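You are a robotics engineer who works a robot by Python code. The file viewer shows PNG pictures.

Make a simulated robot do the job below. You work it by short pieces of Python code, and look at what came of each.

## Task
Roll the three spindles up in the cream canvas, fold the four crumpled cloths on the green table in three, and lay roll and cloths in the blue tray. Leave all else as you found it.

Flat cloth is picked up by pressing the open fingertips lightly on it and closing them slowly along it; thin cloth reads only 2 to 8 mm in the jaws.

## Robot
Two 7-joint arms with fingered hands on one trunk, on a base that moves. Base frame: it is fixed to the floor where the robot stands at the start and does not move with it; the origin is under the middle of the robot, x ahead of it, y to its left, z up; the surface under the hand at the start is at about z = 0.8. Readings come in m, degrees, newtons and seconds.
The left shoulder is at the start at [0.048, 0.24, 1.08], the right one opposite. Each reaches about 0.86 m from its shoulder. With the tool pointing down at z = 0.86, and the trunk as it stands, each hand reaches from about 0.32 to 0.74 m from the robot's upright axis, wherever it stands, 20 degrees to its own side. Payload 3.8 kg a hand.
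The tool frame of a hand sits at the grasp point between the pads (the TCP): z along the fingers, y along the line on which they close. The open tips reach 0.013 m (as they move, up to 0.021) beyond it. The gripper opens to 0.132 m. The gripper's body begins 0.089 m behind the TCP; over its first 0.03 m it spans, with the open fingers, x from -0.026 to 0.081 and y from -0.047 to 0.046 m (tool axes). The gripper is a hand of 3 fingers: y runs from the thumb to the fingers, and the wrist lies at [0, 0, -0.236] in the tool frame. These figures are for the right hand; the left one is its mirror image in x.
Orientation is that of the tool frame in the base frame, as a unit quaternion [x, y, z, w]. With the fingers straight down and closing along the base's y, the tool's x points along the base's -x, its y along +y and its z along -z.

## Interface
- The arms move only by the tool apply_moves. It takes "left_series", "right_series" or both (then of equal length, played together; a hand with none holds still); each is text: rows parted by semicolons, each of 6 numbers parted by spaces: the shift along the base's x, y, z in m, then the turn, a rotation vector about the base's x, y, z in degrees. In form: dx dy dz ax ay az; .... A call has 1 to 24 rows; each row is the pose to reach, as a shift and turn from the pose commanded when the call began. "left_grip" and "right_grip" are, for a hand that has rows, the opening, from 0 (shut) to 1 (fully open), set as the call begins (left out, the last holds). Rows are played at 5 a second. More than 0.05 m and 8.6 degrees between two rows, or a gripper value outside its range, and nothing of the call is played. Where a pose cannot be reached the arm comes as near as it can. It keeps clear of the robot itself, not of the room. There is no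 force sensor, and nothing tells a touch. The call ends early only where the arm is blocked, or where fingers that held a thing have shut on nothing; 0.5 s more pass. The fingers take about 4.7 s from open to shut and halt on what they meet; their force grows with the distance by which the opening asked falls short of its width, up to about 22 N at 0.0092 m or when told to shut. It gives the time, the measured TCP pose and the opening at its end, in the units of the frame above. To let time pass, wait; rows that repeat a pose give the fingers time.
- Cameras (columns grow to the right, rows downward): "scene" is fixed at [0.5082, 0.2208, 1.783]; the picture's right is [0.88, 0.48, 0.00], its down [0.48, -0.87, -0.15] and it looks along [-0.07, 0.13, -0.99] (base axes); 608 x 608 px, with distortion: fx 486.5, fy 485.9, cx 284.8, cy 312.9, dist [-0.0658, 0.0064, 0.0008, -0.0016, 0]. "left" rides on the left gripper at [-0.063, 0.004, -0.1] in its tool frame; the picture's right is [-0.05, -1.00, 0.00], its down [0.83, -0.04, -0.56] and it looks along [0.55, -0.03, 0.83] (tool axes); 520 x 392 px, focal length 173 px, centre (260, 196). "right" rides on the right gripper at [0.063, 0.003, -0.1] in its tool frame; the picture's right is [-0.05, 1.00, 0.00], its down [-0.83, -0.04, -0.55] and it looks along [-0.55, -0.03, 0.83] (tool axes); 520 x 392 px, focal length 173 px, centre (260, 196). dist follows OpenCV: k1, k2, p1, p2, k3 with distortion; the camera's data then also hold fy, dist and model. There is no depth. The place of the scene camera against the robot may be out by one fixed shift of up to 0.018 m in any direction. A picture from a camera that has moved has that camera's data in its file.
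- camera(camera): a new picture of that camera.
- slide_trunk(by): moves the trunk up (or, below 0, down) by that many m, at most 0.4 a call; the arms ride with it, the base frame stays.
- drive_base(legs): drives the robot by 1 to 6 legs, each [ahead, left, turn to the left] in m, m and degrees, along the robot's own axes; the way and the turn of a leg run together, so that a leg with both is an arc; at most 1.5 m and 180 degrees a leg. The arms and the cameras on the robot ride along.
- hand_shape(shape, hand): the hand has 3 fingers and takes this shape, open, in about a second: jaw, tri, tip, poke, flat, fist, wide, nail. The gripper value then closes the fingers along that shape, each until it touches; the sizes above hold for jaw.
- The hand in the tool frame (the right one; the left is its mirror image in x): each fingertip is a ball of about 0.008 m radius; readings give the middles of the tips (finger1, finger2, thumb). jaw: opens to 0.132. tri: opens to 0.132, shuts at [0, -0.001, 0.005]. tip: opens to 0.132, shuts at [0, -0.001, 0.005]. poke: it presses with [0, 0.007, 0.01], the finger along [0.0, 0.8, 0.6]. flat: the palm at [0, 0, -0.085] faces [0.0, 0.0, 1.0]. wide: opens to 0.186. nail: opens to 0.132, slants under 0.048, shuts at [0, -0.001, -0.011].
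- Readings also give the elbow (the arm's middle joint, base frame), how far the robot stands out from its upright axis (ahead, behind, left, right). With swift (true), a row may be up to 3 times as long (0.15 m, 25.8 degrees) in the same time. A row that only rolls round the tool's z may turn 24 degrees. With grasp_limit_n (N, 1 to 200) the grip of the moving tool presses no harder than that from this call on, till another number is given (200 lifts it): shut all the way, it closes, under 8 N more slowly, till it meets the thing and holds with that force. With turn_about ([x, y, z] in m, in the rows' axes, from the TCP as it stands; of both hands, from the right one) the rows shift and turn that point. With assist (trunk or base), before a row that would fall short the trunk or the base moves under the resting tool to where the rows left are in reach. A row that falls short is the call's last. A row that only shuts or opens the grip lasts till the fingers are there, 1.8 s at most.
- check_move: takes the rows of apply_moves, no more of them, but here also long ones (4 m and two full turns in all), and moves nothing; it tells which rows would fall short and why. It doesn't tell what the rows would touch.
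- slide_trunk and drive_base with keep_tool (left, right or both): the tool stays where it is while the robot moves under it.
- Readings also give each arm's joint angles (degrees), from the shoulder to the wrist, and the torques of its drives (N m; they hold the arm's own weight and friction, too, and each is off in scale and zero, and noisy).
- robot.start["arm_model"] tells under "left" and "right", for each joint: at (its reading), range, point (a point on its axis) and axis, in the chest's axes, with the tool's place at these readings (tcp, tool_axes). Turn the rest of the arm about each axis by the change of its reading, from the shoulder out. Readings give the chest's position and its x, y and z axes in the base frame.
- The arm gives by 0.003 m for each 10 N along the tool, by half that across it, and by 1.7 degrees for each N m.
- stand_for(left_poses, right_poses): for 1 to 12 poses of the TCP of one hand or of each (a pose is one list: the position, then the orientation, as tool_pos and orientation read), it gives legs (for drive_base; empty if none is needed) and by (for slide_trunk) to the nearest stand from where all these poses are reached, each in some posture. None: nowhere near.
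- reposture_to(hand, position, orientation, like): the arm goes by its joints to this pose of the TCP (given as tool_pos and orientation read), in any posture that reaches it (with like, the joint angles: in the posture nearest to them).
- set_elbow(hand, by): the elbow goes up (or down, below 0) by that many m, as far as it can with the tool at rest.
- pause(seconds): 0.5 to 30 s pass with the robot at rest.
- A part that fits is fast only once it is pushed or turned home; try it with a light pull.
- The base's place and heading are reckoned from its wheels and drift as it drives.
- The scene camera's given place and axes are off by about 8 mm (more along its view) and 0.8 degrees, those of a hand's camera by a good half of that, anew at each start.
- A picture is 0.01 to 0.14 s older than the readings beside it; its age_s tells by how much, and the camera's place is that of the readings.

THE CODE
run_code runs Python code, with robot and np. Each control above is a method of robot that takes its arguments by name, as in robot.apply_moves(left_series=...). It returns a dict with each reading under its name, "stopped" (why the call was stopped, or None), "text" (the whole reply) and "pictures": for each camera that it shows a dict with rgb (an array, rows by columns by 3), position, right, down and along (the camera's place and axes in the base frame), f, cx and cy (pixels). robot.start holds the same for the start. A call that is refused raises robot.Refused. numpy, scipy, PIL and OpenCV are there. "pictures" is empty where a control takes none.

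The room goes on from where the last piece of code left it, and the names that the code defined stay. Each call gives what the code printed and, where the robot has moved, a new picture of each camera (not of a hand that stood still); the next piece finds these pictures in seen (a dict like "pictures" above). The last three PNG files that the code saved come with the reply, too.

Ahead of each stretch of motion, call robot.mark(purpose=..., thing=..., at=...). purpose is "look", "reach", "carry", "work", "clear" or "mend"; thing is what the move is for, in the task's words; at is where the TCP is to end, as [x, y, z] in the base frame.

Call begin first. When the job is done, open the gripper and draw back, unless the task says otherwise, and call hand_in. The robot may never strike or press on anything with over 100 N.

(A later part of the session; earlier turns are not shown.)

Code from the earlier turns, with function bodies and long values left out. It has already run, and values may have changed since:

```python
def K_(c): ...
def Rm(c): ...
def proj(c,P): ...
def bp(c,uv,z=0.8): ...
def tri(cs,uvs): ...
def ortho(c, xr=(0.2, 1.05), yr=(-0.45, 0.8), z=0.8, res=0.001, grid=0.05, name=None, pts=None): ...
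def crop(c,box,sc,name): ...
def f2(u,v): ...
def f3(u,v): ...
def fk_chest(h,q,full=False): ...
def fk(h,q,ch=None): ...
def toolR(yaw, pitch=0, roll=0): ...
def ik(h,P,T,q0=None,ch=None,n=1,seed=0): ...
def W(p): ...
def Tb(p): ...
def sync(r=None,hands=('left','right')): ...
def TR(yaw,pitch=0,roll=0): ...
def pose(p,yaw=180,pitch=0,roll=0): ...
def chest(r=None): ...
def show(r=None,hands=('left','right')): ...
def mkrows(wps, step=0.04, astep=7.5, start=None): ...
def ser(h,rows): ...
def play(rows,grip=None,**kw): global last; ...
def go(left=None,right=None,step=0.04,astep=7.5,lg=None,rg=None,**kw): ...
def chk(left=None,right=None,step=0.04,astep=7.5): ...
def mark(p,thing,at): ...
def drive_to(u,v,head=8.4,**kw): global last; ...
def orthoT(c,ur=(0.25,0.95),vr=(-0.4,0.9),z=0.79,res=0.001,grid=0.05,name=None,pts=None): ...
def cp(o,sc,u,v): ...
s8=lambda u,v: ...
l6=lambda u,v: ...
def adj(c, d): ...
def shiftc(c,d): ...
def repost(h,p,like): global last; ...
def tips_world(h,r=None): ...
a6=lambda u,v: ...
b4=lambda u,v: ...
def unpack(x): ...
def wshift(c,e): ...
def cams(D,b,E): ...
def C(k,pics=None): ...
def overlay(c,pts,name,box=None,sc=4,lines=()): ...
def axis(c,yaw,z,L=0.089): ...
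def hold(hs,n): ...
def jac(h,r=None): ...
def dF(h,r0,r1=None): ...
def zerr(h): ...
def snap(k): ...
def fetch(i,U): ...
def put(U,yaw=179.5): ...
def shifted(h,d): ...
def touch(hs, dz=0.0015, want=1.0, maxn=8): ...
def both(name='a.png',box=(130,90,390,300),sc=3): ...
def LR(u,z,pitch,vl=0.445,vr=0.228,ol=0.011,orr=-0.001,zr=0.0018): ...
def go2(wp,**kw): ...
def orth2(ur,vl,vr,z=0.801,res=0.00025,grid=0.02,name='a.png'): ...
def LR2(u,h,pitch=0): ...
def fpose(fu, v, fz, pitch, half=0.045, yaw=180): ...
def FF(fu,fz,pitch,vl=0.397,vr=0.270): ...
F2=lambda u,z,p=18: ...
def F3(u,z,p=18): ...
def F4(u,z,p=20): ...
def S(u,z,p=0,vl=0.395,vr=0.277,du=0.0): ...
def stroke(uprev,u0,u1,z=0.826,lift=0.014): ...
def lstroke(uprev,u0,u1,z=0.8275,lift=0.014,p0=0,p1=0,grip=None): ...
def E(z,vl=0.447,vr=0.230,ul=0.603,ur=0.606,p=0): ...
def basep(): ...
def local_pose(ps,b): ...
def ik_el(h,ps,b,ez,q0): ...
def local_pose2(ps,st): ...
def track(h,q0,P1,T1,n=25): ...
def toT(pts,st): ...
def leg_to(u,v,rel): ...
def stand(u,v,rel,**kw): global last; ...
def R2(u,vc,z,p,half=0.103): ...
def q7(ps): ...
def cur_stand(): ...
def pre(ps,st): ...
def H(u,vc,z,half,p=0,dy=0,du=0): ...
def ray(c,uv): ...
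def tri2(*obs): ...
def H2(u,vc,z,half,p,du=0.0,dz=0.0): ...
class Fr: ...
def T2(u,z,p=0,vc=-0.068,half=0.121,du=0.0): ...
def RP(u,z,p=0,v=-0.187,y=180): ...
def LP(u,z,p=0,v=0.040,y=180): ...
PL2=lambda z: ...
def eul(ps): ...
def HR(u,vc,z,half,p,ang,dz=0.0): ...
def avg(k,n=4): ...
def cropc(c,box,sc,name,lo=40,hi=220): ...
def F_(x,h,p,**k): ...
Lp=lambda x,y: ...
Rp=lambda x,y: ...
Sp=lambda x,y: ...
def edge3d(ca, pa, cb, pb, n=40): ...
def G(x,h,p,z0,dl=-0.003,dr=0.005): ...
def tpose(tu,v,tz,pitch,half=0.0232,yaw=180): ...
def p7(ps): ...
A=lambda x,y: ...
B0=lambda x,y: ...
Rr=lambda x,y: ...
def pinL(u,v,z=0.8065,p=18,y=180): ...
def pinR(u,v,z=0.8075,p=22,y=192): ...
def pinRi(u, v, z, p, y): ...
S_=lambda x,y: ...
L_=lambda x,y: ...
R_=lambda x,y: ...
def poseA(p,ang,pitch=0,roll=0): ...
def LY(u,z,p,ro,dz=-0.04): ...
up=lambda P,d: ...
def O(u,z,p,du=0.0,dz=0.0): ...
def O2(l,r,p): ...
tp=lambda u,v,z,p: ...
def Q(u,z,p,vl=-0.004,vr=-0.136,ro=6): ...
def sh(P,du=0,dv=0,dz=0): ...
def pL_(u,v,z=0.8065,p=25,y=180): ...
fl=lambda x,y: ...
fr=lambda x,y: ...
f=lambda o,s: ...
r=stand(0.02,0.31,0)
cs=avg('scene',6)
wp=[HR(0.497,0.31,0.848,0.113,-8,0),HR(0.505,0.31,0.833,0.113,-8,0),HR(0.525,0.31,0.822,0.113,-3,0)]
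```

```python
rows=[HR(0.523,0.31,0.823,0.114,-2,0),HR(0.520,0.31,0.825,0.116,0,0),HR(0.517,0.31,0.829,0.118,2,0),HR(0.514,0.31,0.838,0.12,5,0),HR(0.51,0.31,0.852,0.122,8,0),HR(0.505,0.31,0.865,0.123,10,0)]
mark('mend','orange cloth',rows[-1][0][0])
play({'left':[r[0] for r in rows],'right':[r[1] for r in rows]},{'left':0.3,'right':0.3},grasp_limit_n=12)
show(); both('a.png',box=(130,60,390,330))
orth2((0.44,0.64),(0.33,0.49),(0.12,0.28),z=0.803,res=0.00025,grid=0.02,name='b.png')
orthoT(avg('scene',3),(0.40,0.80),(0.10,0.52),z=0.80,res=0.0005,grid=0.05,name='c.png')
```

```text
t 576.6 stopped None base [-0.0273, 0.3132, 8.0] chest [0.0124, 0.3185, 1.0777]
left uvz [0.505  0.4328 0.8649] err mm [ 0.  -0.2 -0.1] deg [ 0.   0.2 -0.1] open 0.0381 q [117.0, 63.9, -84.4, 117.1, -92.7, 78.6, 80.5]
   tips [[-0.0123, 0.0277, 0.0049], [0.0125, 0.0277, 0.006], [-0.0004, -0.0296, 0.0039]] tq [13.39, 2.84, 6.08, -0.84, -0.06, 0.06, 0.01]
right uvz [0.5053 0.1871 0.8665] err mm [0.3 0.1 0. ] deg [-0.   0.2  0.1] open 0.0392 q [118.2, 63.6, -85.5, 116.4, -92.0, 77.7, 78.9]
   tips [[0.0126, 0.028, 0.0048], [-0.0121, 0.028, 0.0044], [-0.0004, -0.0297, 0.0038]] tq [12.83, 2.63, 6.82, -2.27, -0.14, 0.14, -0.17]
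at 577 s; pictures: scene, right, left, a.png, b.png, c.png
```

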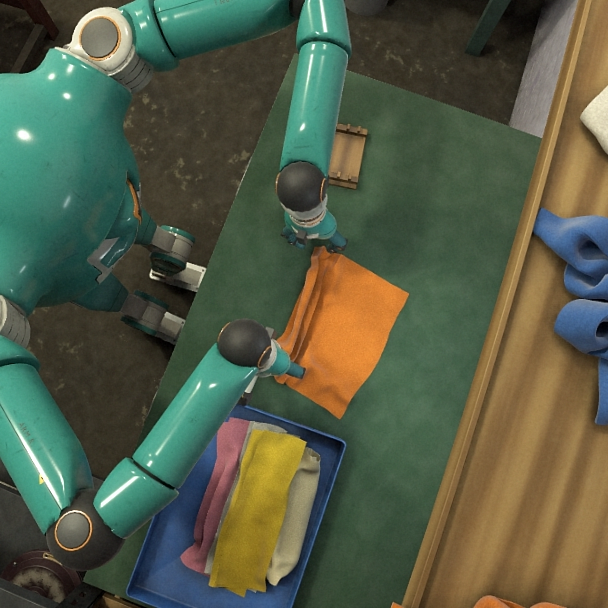

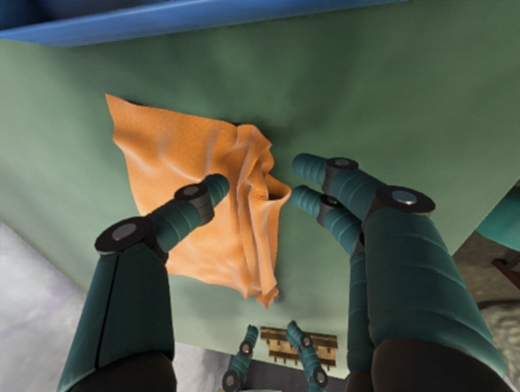

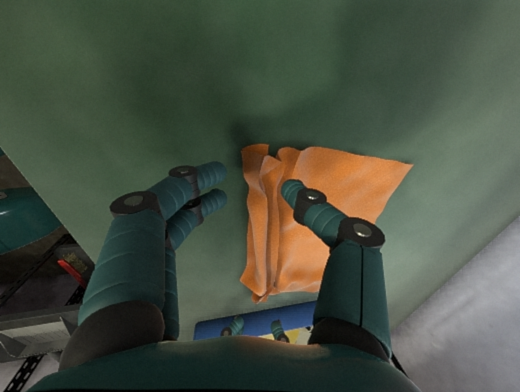

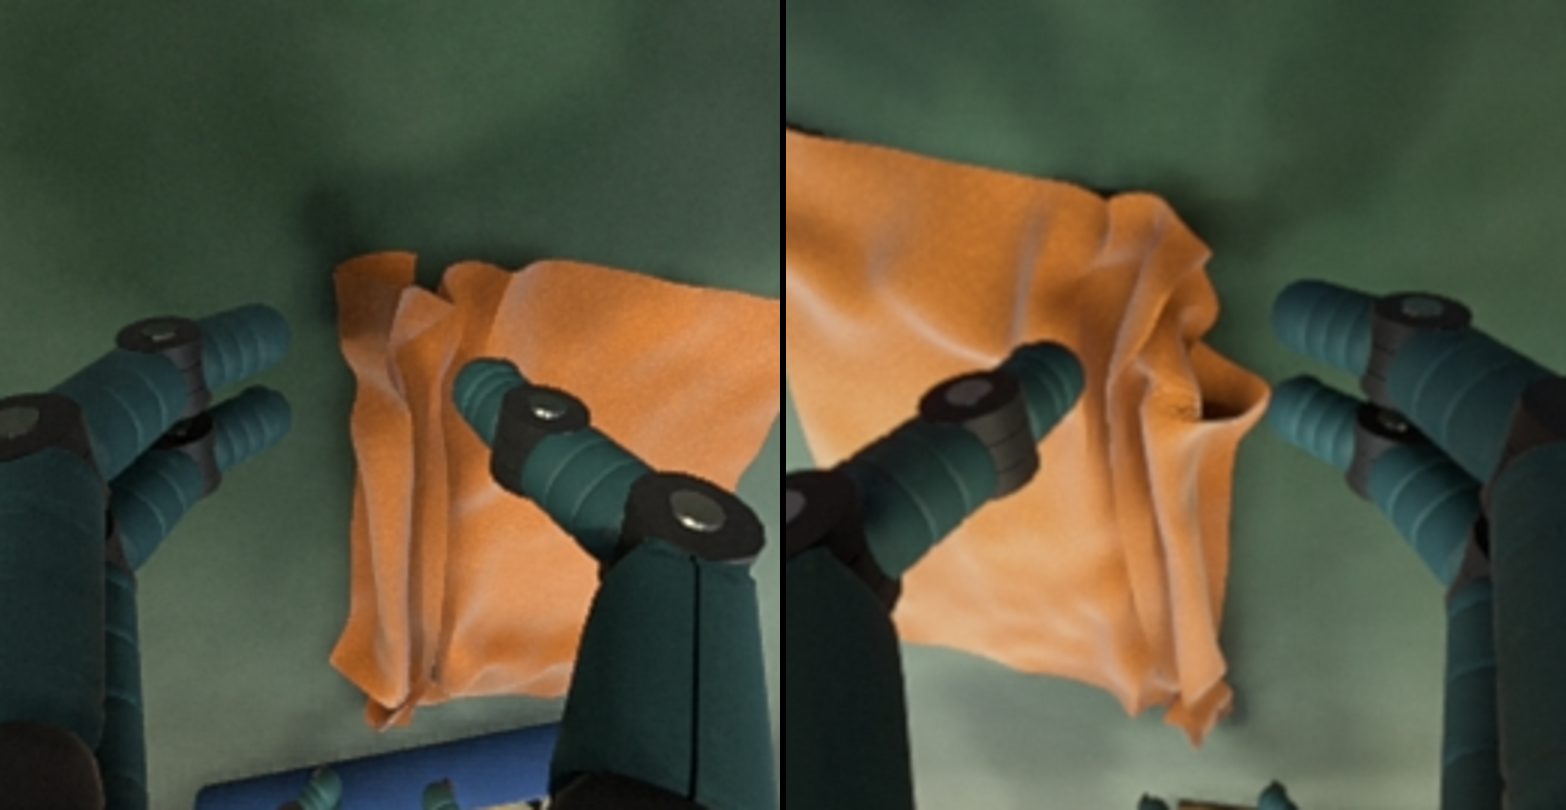

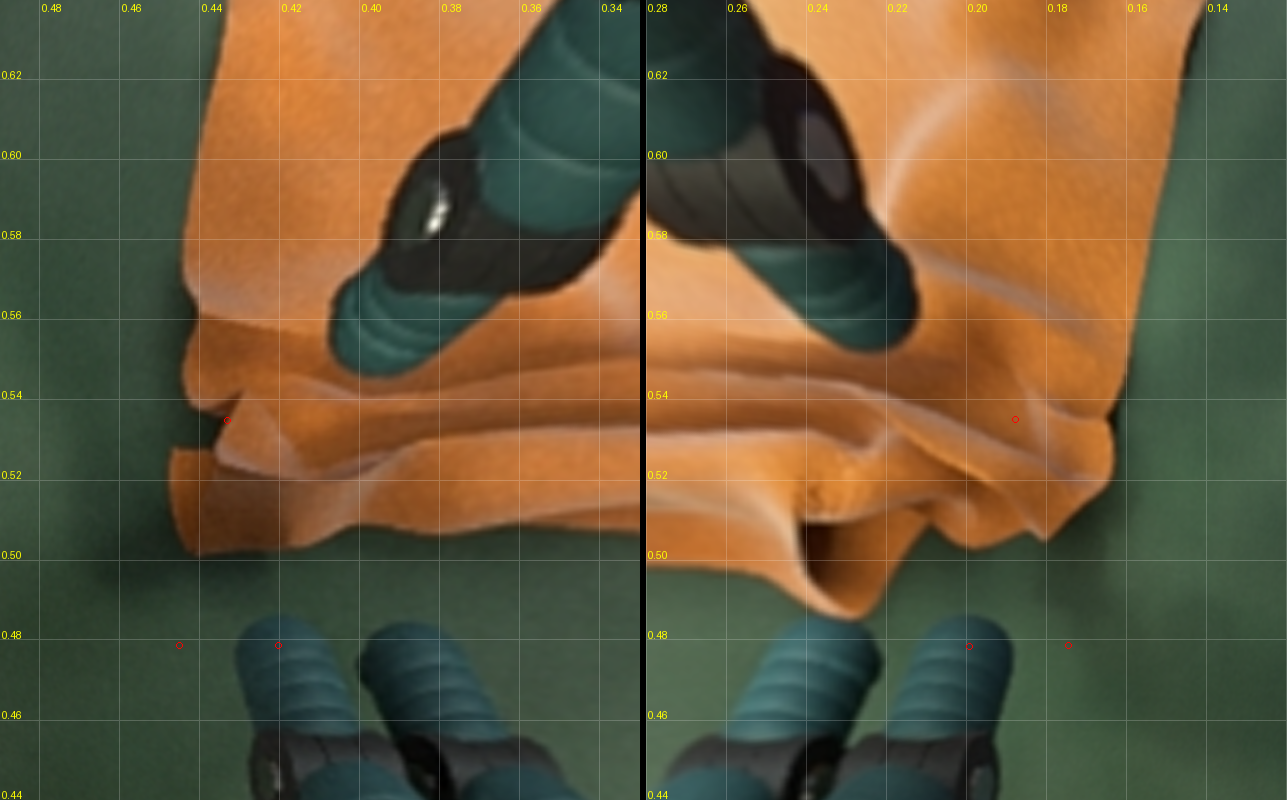

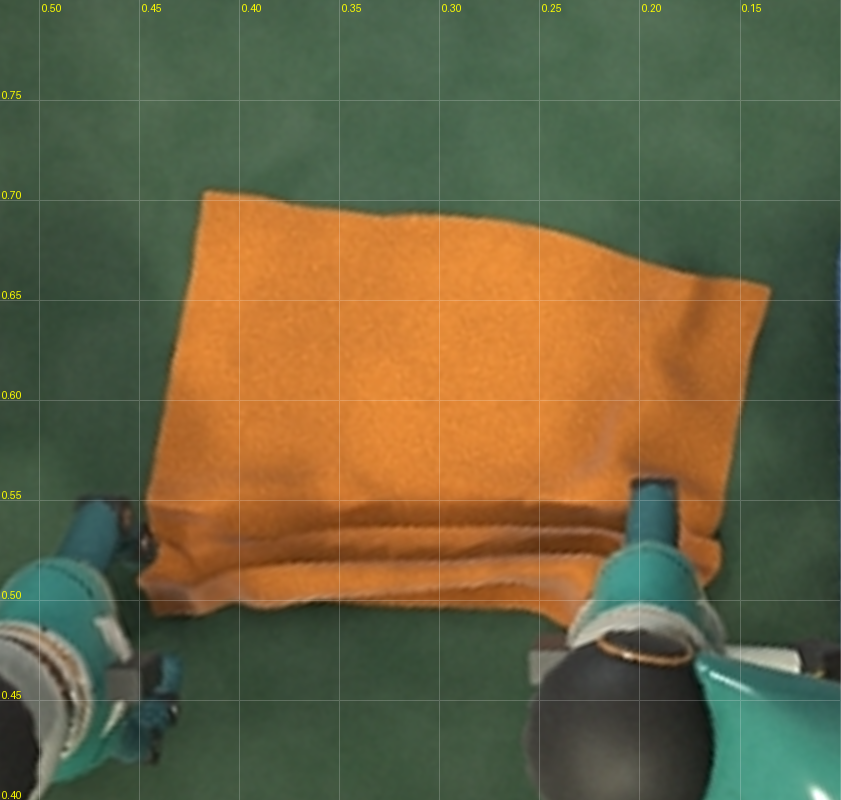

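```python
hL=pose([0.612,0.411,0.836],170,0); hR=pose([0.575,0.182,0.838],168,0)
mark('mend','orange cloth',hL[0])
go2([(pose([0.565,0.422,0.86],175,5),pose([0.545,0.185,0.862],174,5)),(hL,hR)],step=0.025,lg=0.25,rg=0.24)
show()
orth2((0.49,0.74),(0.33,0.49),(0.10,0.26),z=0.801,res=0.00027,grid=0.02,name='a.png')
```

```text
t 578.1 stopped None base [-0.0273, 0.3132, 8.0] chest [0.012, 0.3181, 1.0782]
left uvz [0.6126 0.4108 0.8355] err mm [ 0.6 -0.2 -0.5] deg [ 0.   0.2 -0. ] open 0.0333 q [114.6, 46.8, -84.9, 76.5, -82.5, 82.0, 44.6]
   tips [[-0.0114, 0.0243, 0.0051], [0.0118, 0.0244, 0.0047], [-0.0007, -0.0243, 0.0039]] tq [16.65, 4.63, 6.28, -0.22, -0.05, -0.06, 0.06]
right uvz [0.5757 0.1821 0.8379] err mm [ 0.7  0.1 -0.1] deg [-0.1  0.1  0.1] open 0.0311 q [115.3, 54.2, -86.8, 88.8, -82.1, 80.0, 70.2]
   tips [[0.012, 0.0226, 0.0048], [-0.012, 0.024, 0.0056], [-0.0005, -0.025, 0.0037]] tq [14.48, 3.82, 7.2, -1.99, -0.13, 0.23, -0.03]
at 578 s; pictures: scene, right, left, a.png
```

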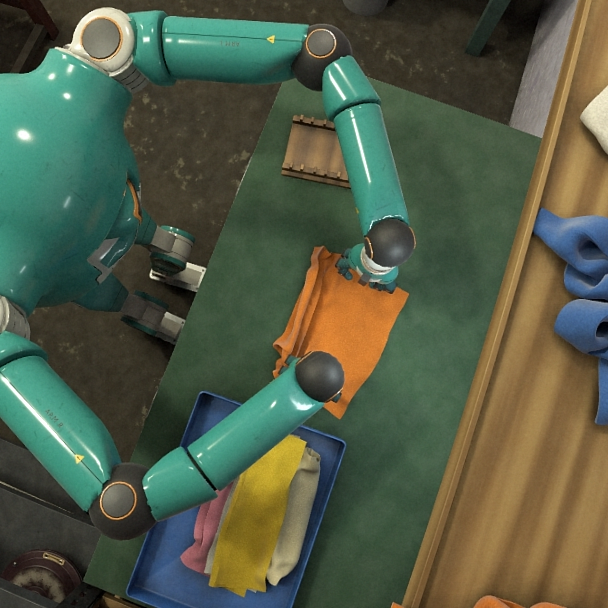

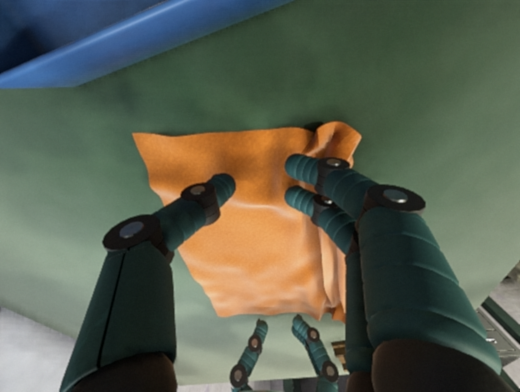

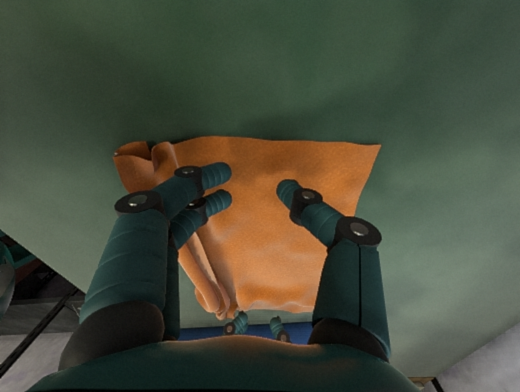

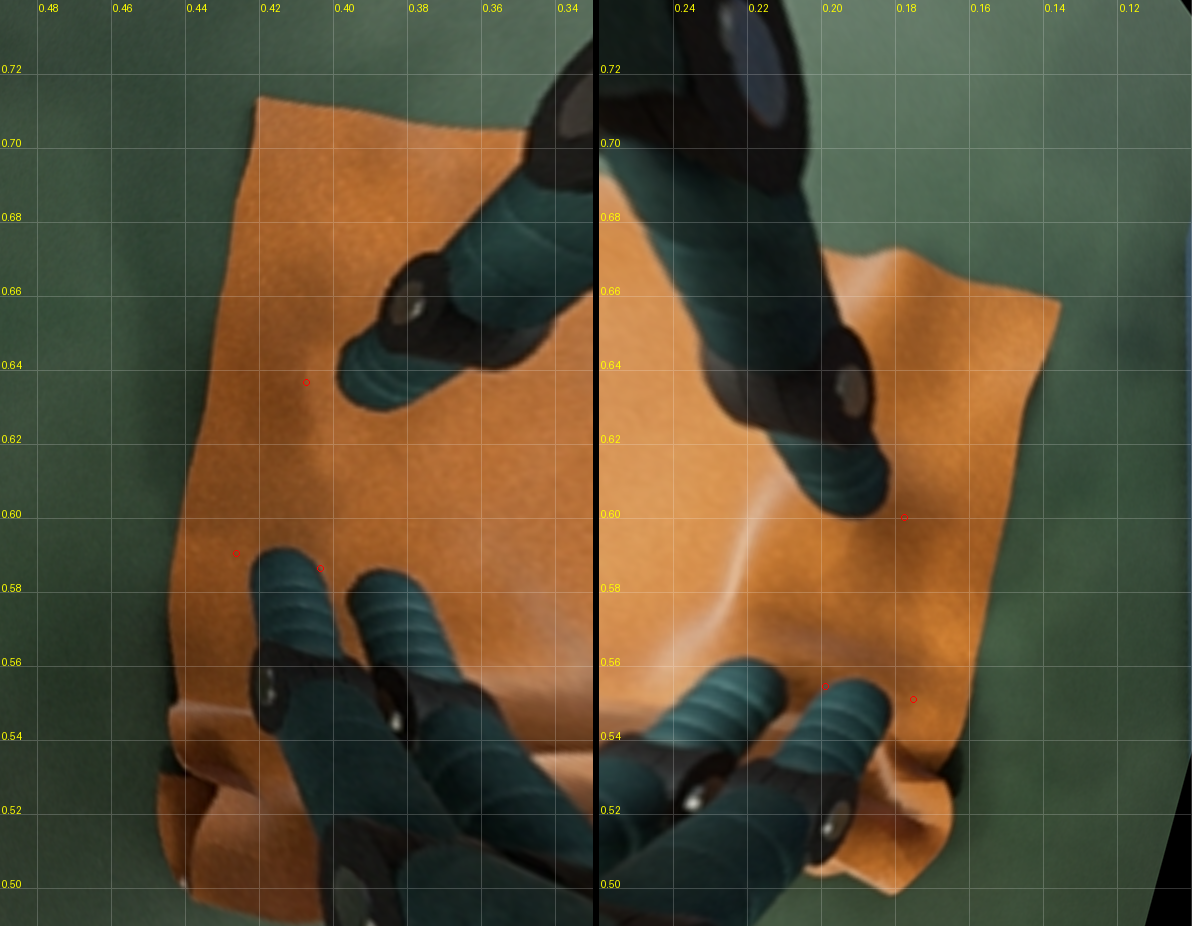

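```python
gL=pose([0.6125,0.412,0.8133],170,0); gR=pose([0.572,0.183,0.8150],168,0)
mark('mend','orange cloth',gL[0])
go2([(up(gL,0.005),up(gR,0.005)),(gL,gR)],step=[0.012,0.004])
print(zerr('left'),zerr('right')); show(); both('a.png')
```

```text
1.1999999999999789 1.200000000000201
t 579.1 stopped None base [-0.0273, 0.3132, 8.0] chest [0.0116, 0.3183, 1.0783]
left uvz [0.6124 0.4122 0.8145] err mm [-0.1  0.2  1.2] deg [-0.  -0.2 -0. ] open 0.0337 q [112.8, 46.3, -85.5, 76.5, -84.0, 80.0, 44.8]
   tips [[-0.0114, 0.0243, 0.0051], [0.0118, 0.0244, 0.0047], [-0.0007, -0.0243, 0.0039]] tq [15.93, 3.7, 5.34, -0.15, 0.08, 0.05, 0.05]
right uvz [0.5719 0.1834 0.8162] err mm [-0.1  0.4  1.2] deg [-0.1  0.1  0.2] open 0.0311 q [113.3, 53.6, -87.5, 89.5, -83.9, 77.9, 71.1]
   tips [[0.012, 0.0226, 0.0048], [-0.012, 0.024, 0.0056], [-0.0005, -0.025, 0.0037]] tq [13.37, 4.63, 5.99, -1.71, -0.19, 0.36, -0.12]
at 579 s; pictures: scene, right, left, a.png
```

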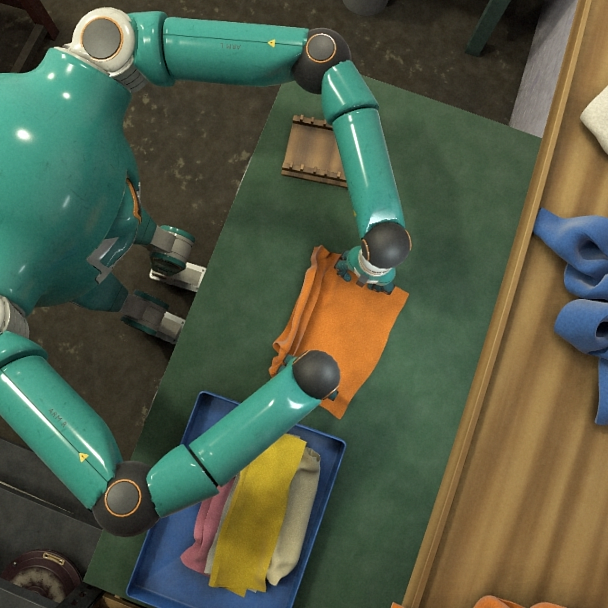

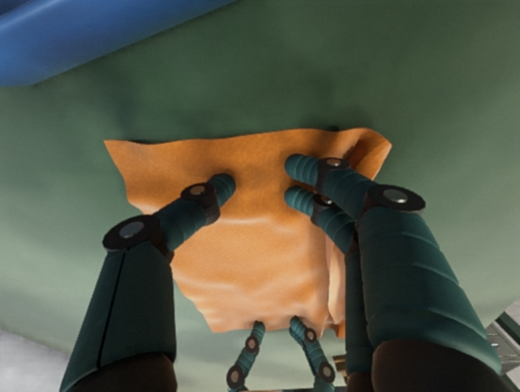

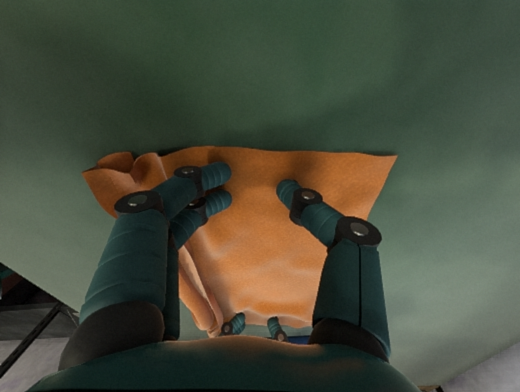

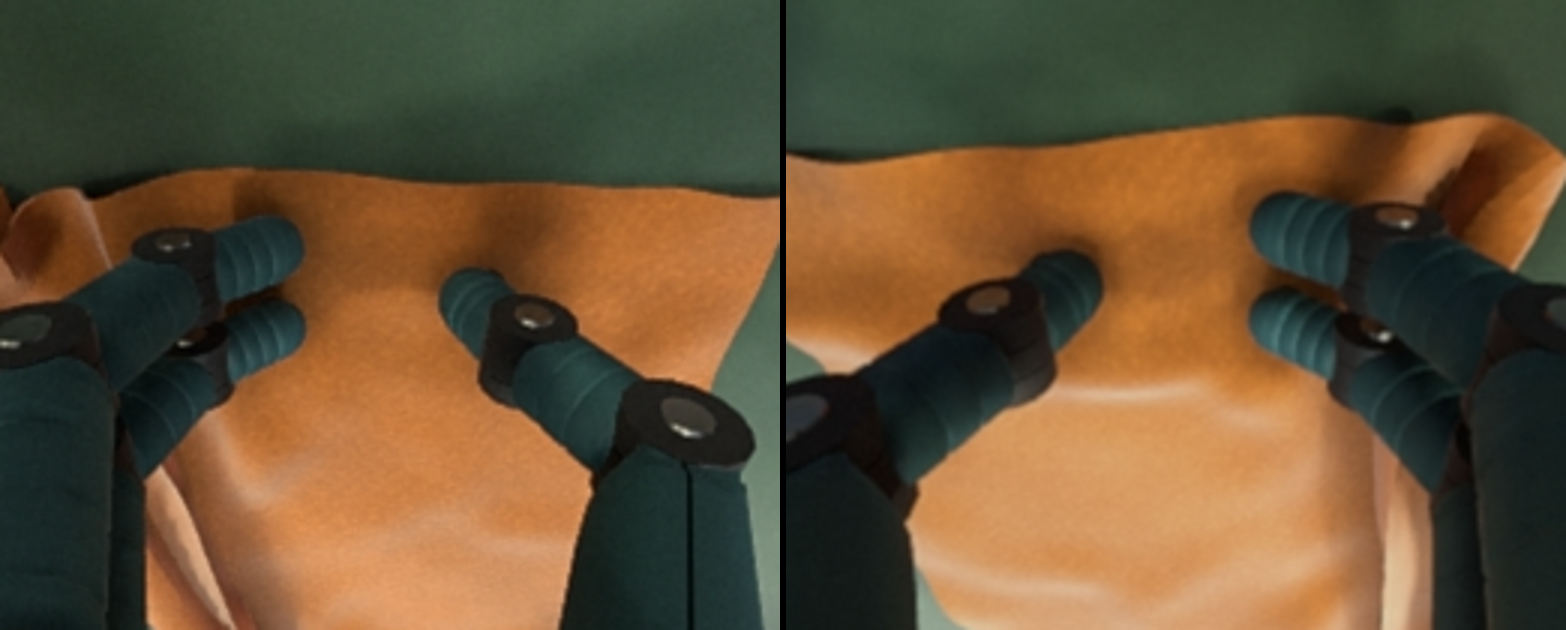

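```python
play({'left':[gL]*10,'right':[gR]*10},{'left':0,'right':0},grasp_limit_n=7)
show(); both('a.png')
```

```text
t 583.2 stopped None base [-0.0273, 0.3132, 8.0] chest [0.0114, 0.3184, 1.0784]
left uvz [0.6124 0.4119 0.8161] err mm [-0.1 -0.1  2.8] deg [-0.  -0.2  0.1] open 0.0 q [112.9, 46.4, -85.4, 76.6, -84.0, 80.1, 44.9]
   tips [[-0.012, 0.0067, 0.0056], [0.0125, 0.0041, 0.006], [-0.0002, -0.0065, 0.0049]] tq [14.25, 3.5, 4.52, -0.12, 0.13, -0.03, 0.04]
right uvz [0.5718 0.1834 0.8164] err mm [-0.2  0.4  1.4] deg [-0.1 -0.1  0.2] open 0.0 q [113.4, 53.6, -87.5, 89.5, -84.0, 77.9, 71.2]
   tips [[0.0124, 0.0047, 0.0052], [-0.0115, 0.0035, 0.0057], [-0.0005, -0.0068, 0.0038]] tq [13.16, 3.85, 6.1, -1.76, -0.21, 0.08, -0.14]
at 583 s; pictures: scene, right, left, a.png
```

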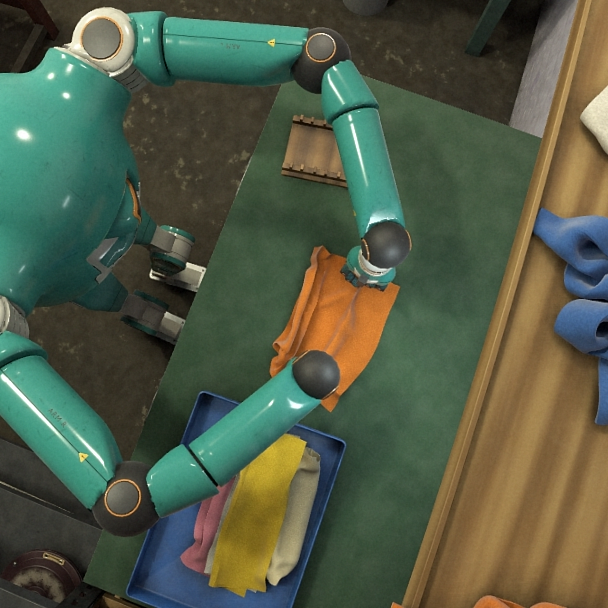

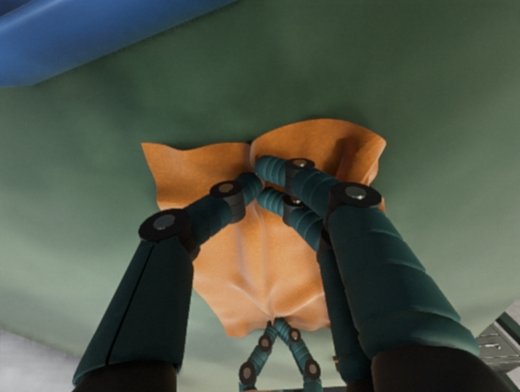

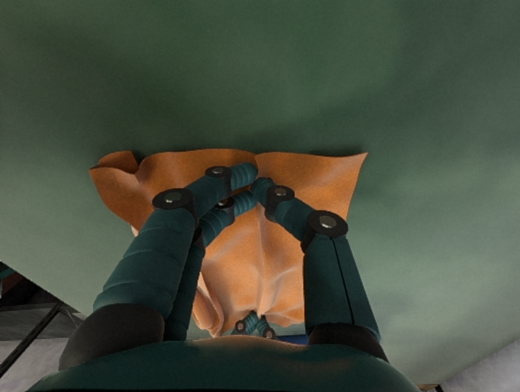

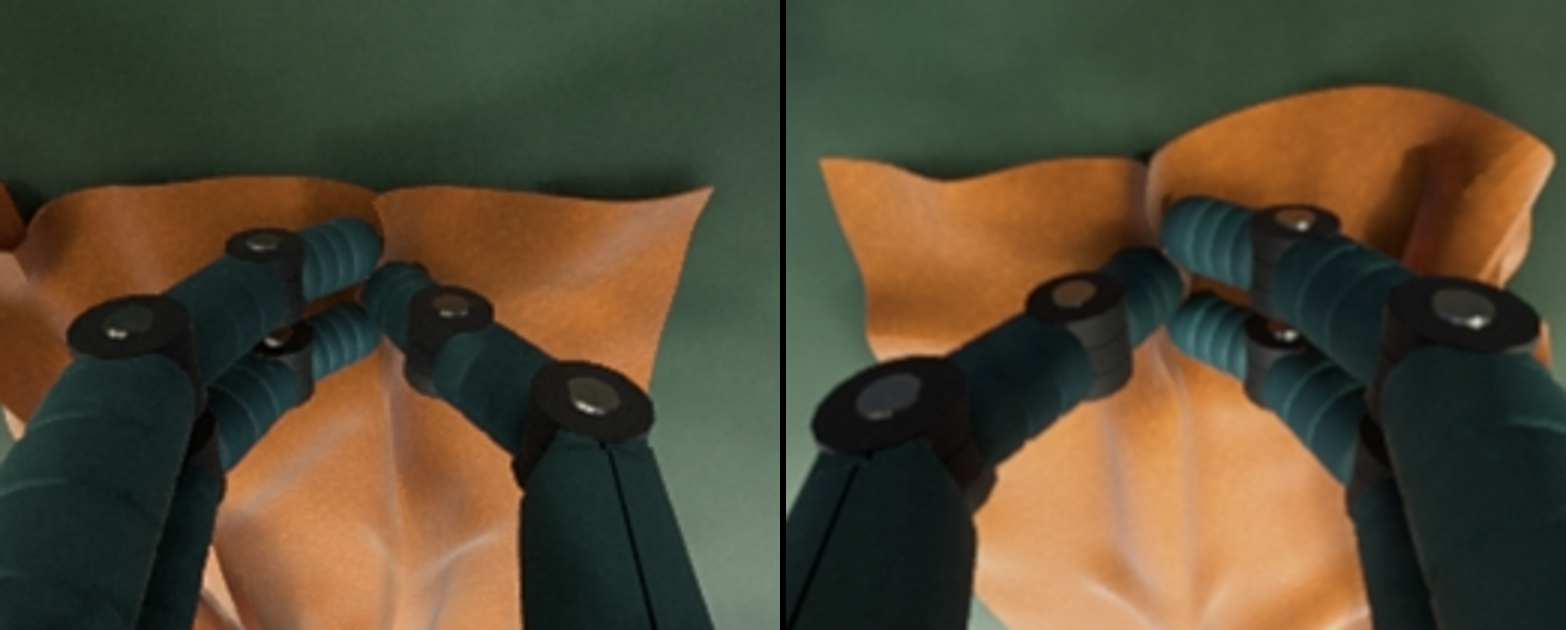

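```python
go2([(pose([0.612,0.411,0.826],170,0),pose([0.572,0.184,0.827],168,0)),(pose([0.606,0.411,0.855],170,0),pose([0.567,0.185,0.8565],168,0))],step=[0.006,0.012])
show(); both('a.png')
```

```text
t 584.7 stopped None base [-0.0273, 0.3132, 8.0] chest [0.0122, 0.3185, 1.0783]
left uvz [0.6057 0.4112 0.8548] err mm [-0.3  0.2 -0.2] deg [-0.2  0.   0.1] open 0.0 q [115.9, 48.4, -83.8, 79.0, -81.9, 83.6, 46.1]
   tips [[-0.0117, 0.0053, 0.0052], [0.0125, 0.0041, 0.006], [-0.0003, -0.0051, 0.0049]] tq [17.37, 4.41, 6.4, -0.98, 0.0, 0.05, 0.0]
right uvz [0.567  0.1848 0.8567] err mm [-0.  -0.2  0.2] deg [-0.2  0.   0.2] open 0.0 q [116.6, 55.3, -85.5, 91.2, -81.4, 81.8, 71.8]
   tips [[0.0124, 0.0047, 0.0052], [-0.0115, 0.0035, 0.0057], [-0.0005, -0.0068, 0.0038]] tq [14.62, 4.22, 7.25, -2.39, -0.08, 0.22, -0.17]
at 585 s; pictures: scene, right, left, a.png
```

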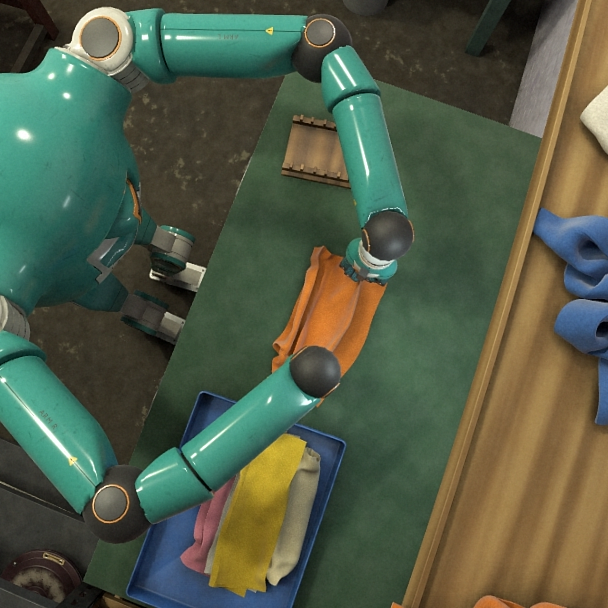

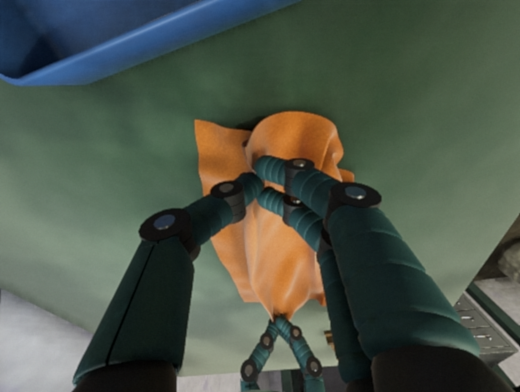

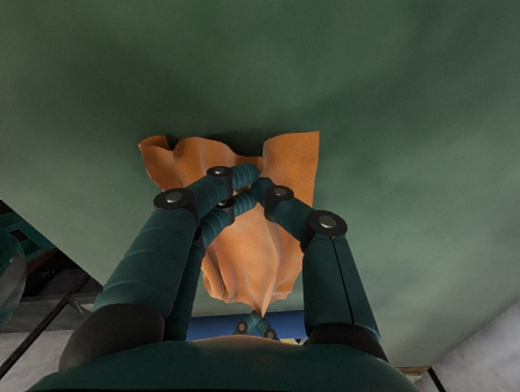

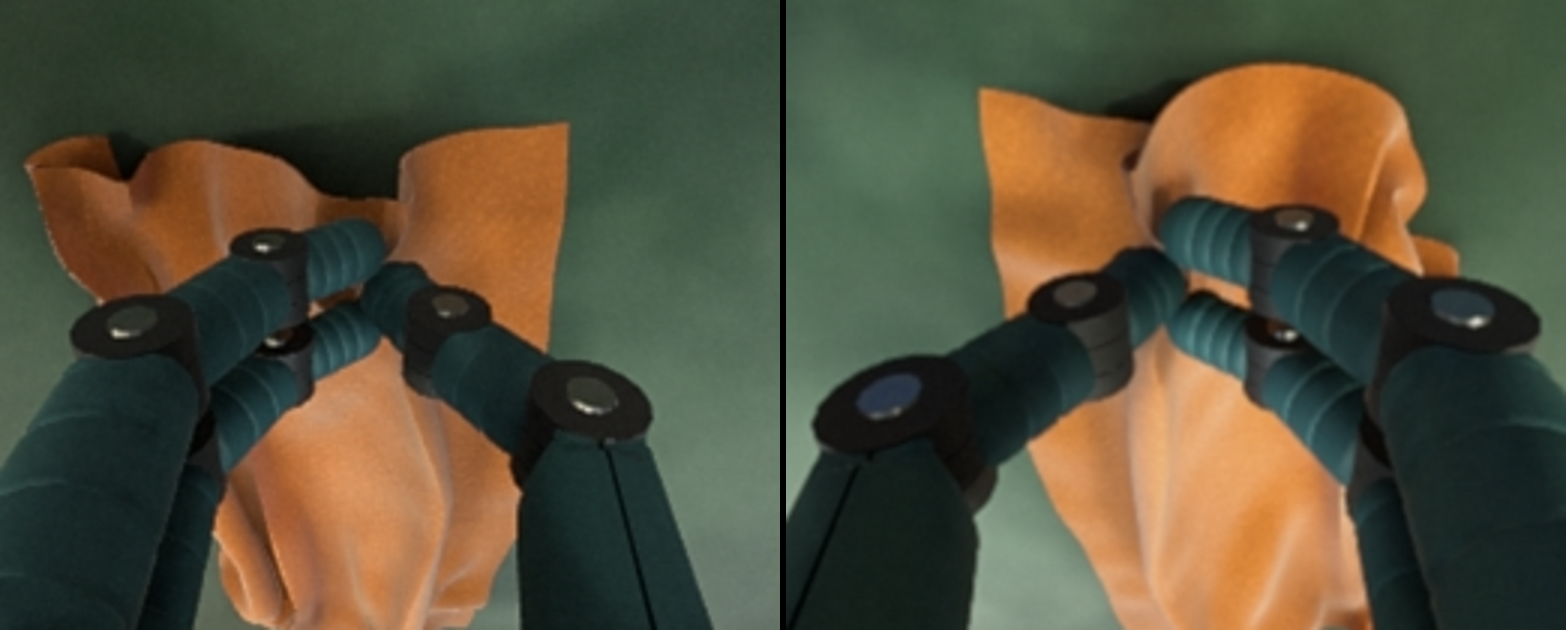

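```python
wp=[HR(0.565,0.297,0.91,0.1155,0,-10),HR(0.54,0.29,0.98,0.1165,0,-8),HR(0.52,0.275,1.065,0.117,0,-5)]
mark('mend','orange cloth',wp[-1][0][0])
chk([w[0] for w in wp],[w[1] for w in wp])
go2(wp,step=0.02)
show(); both('a.png',box=(130,60,390,330))
```

```text
6 rows: every row is in reach
left fingertips at the last pose, as now bent (base frame): [[0.462, 0.476, 1.059], [0.464, 0.452, 1.059], [0.473, 0.465, 1.06]]
right fingertips at the last pose, as now bent (base frame): [[0.477, 0.219, 1.062], [0.477, 0.243, 1.062], [0.488, 0.232, 1.063]]
t 587.7 stopped None base [-0.0273, 0.3132, 8.0] chest [0.0123, 0.3183, 1.077]
left uvz [0.5295 0.3913 1.0648] err mm [-0.6 -0.2 -0.2] deg [ 0.1  0.2 -0.1] open 0.0 q [135.6, 53.3, -76.1, 85.1, -67.0, 102.7, 60.3]
   tips [[-0.0117, 0.0053, 0.0052], [0.0125, 0.0041, 0.006], [-0.0003, -0.0051, 0.0049]] tq [15.72, 3.34, 6.05, -2.05, 0.0, 0.24, 0.04]
right uvz [0.5097 0.158  1.0662] err mm [-0.1 -0.4 -0.3] deg [-0.  -0.3 -0.2] open 0.0 q [135.2, 65.2, -76.8, 94.4, -65.4, 102.5, 66.7]
   tips [[0.0124, 0.0047, 0.0052], [-0.0115, 0.0035, 0.0057], [-0.0005, -0.0068, 0.0038]] tq [12.35, 2.45, 6.0, -3.49, -0.12, 0.15, -0.07]
at 588 s; pictures: scene, right, left, a.png
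```

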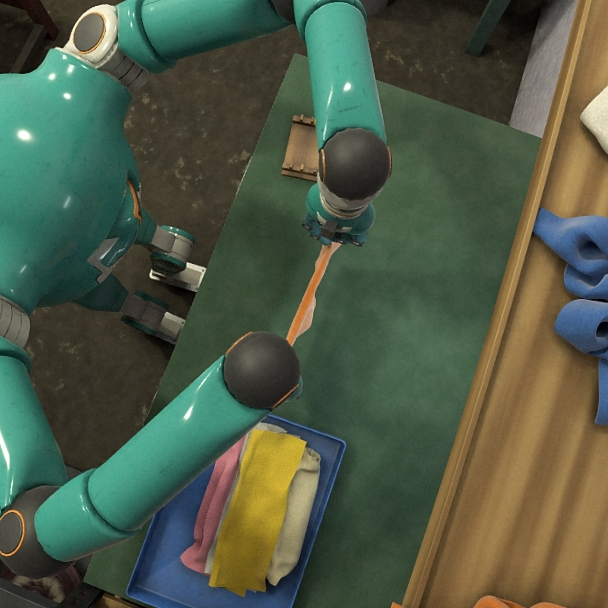

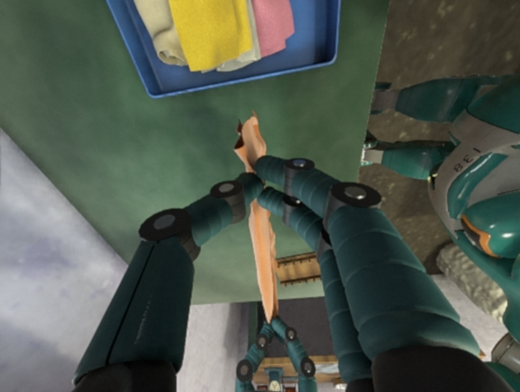

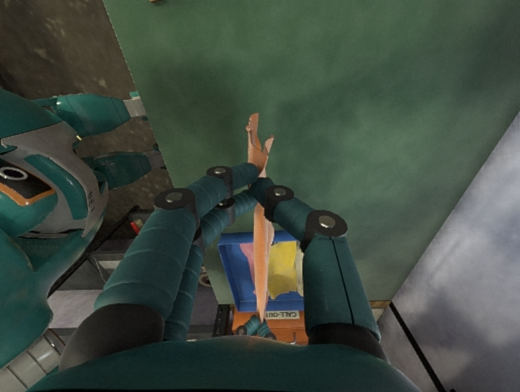

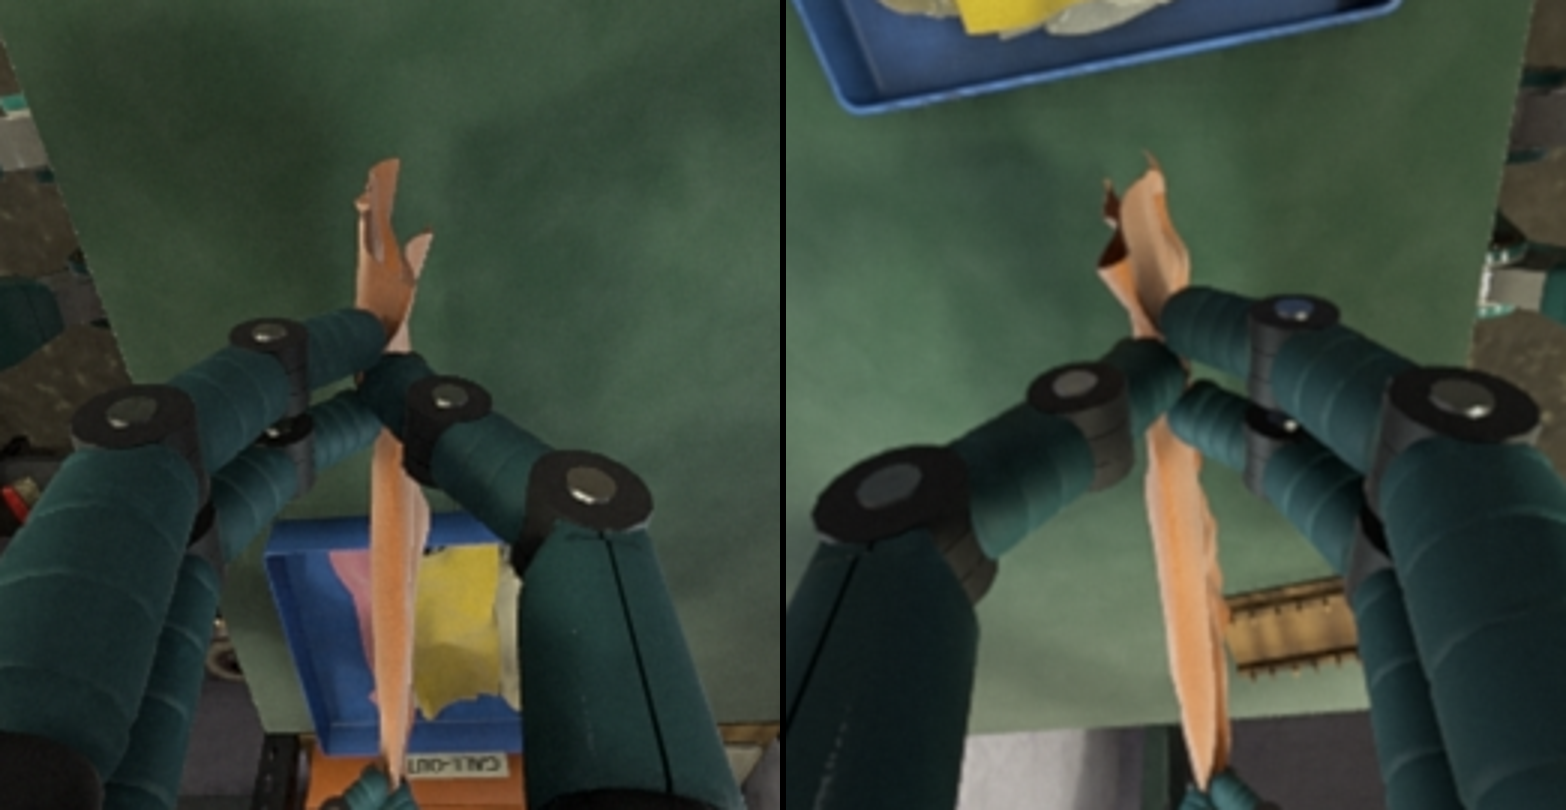

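```python
mark('carry','orange cloth',W([0.43,-0.07,1.04]))
r=stand(0.03,0.26,-20); print(r['stopped'],cur_stand())
VC=-0.074; HF=0.117
wp=[HR(0.455,-0.01,1.065,0.117,0,-12),O(0.428,1.055,0)]
chk([w[0] for w in wp]+[O(0.52,0.92,0)[0],O(0.43,0.845,0)[0]],[w[1] for w in wp]+[O(0.52,0.92,0)[1],O(0.43,0.845,0)[1]])
go2(wp,step=0.022,astep=5)
show(); both('a.png',box=(130,40,390,330))
orth2((0.36,0.56),(-0.06,0.12),(-0.26,-0.08),z=0.84,res=0.0003,grid=0.02,name='b.png')
```

```text
None (np.float64(0.028471249482992775), np.float64(0.2557848079008547), -20.5)
12 rows: every row is in reach
left fingertips at the last pose, as now bent (base frame): [[0.413, 0.117, 0.839], [0.417, 0.093, 0.839], [0.425, 0.106, 0.84]]
right fingertips at the last pose, as now bent (base frame): [[0.45, -0.138, 0.842], [0.448, -0.114, 0.842], [0.46, -0.125, 0.843]]
t 592.0 stopped None base [-0.0092, 0.2571, -12.1] chest [0.0309, 0.2513, 1.0772]
left uvz [0.4276 0.0423 1.0544] err mm [-0.4 -0.7 -0.6] deg [0.  0.2 0. ] open 0.0 q [142.1, 34.4, -78.3, 81.6, -63.0, 96.5, 100.4]
   tips [[-0.0118, 0.0054, 0.0057], [0.0125, 0.0041, 0.006], [-0.0003, -0.0051, 0.0049]] tq [14.2, 5.95, 5.49, -1.56, 0.11, 0.5, 0.07]
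right uvz [ 0.4285 -0.1912  1.0559] err mm [ 0.5 -0.2 -0.6] deg [ 0.3 -0.2 -0.1] open 0.0 q [127.3, 76.9, -73.6, 87.0, -71.8, 106.7, 21.5]
   tips [[0.0124, 0.0047, 0.0052], [-0.0115, 0.005, 0.0053], [-0.0005, -0.0068, 0.0038]] tq [11.3, 1.77, 6.57, -3.23, -0.64, 0.45, -0.14]
at 593 s; pictures: scene, right, left, a.png, b.png
```

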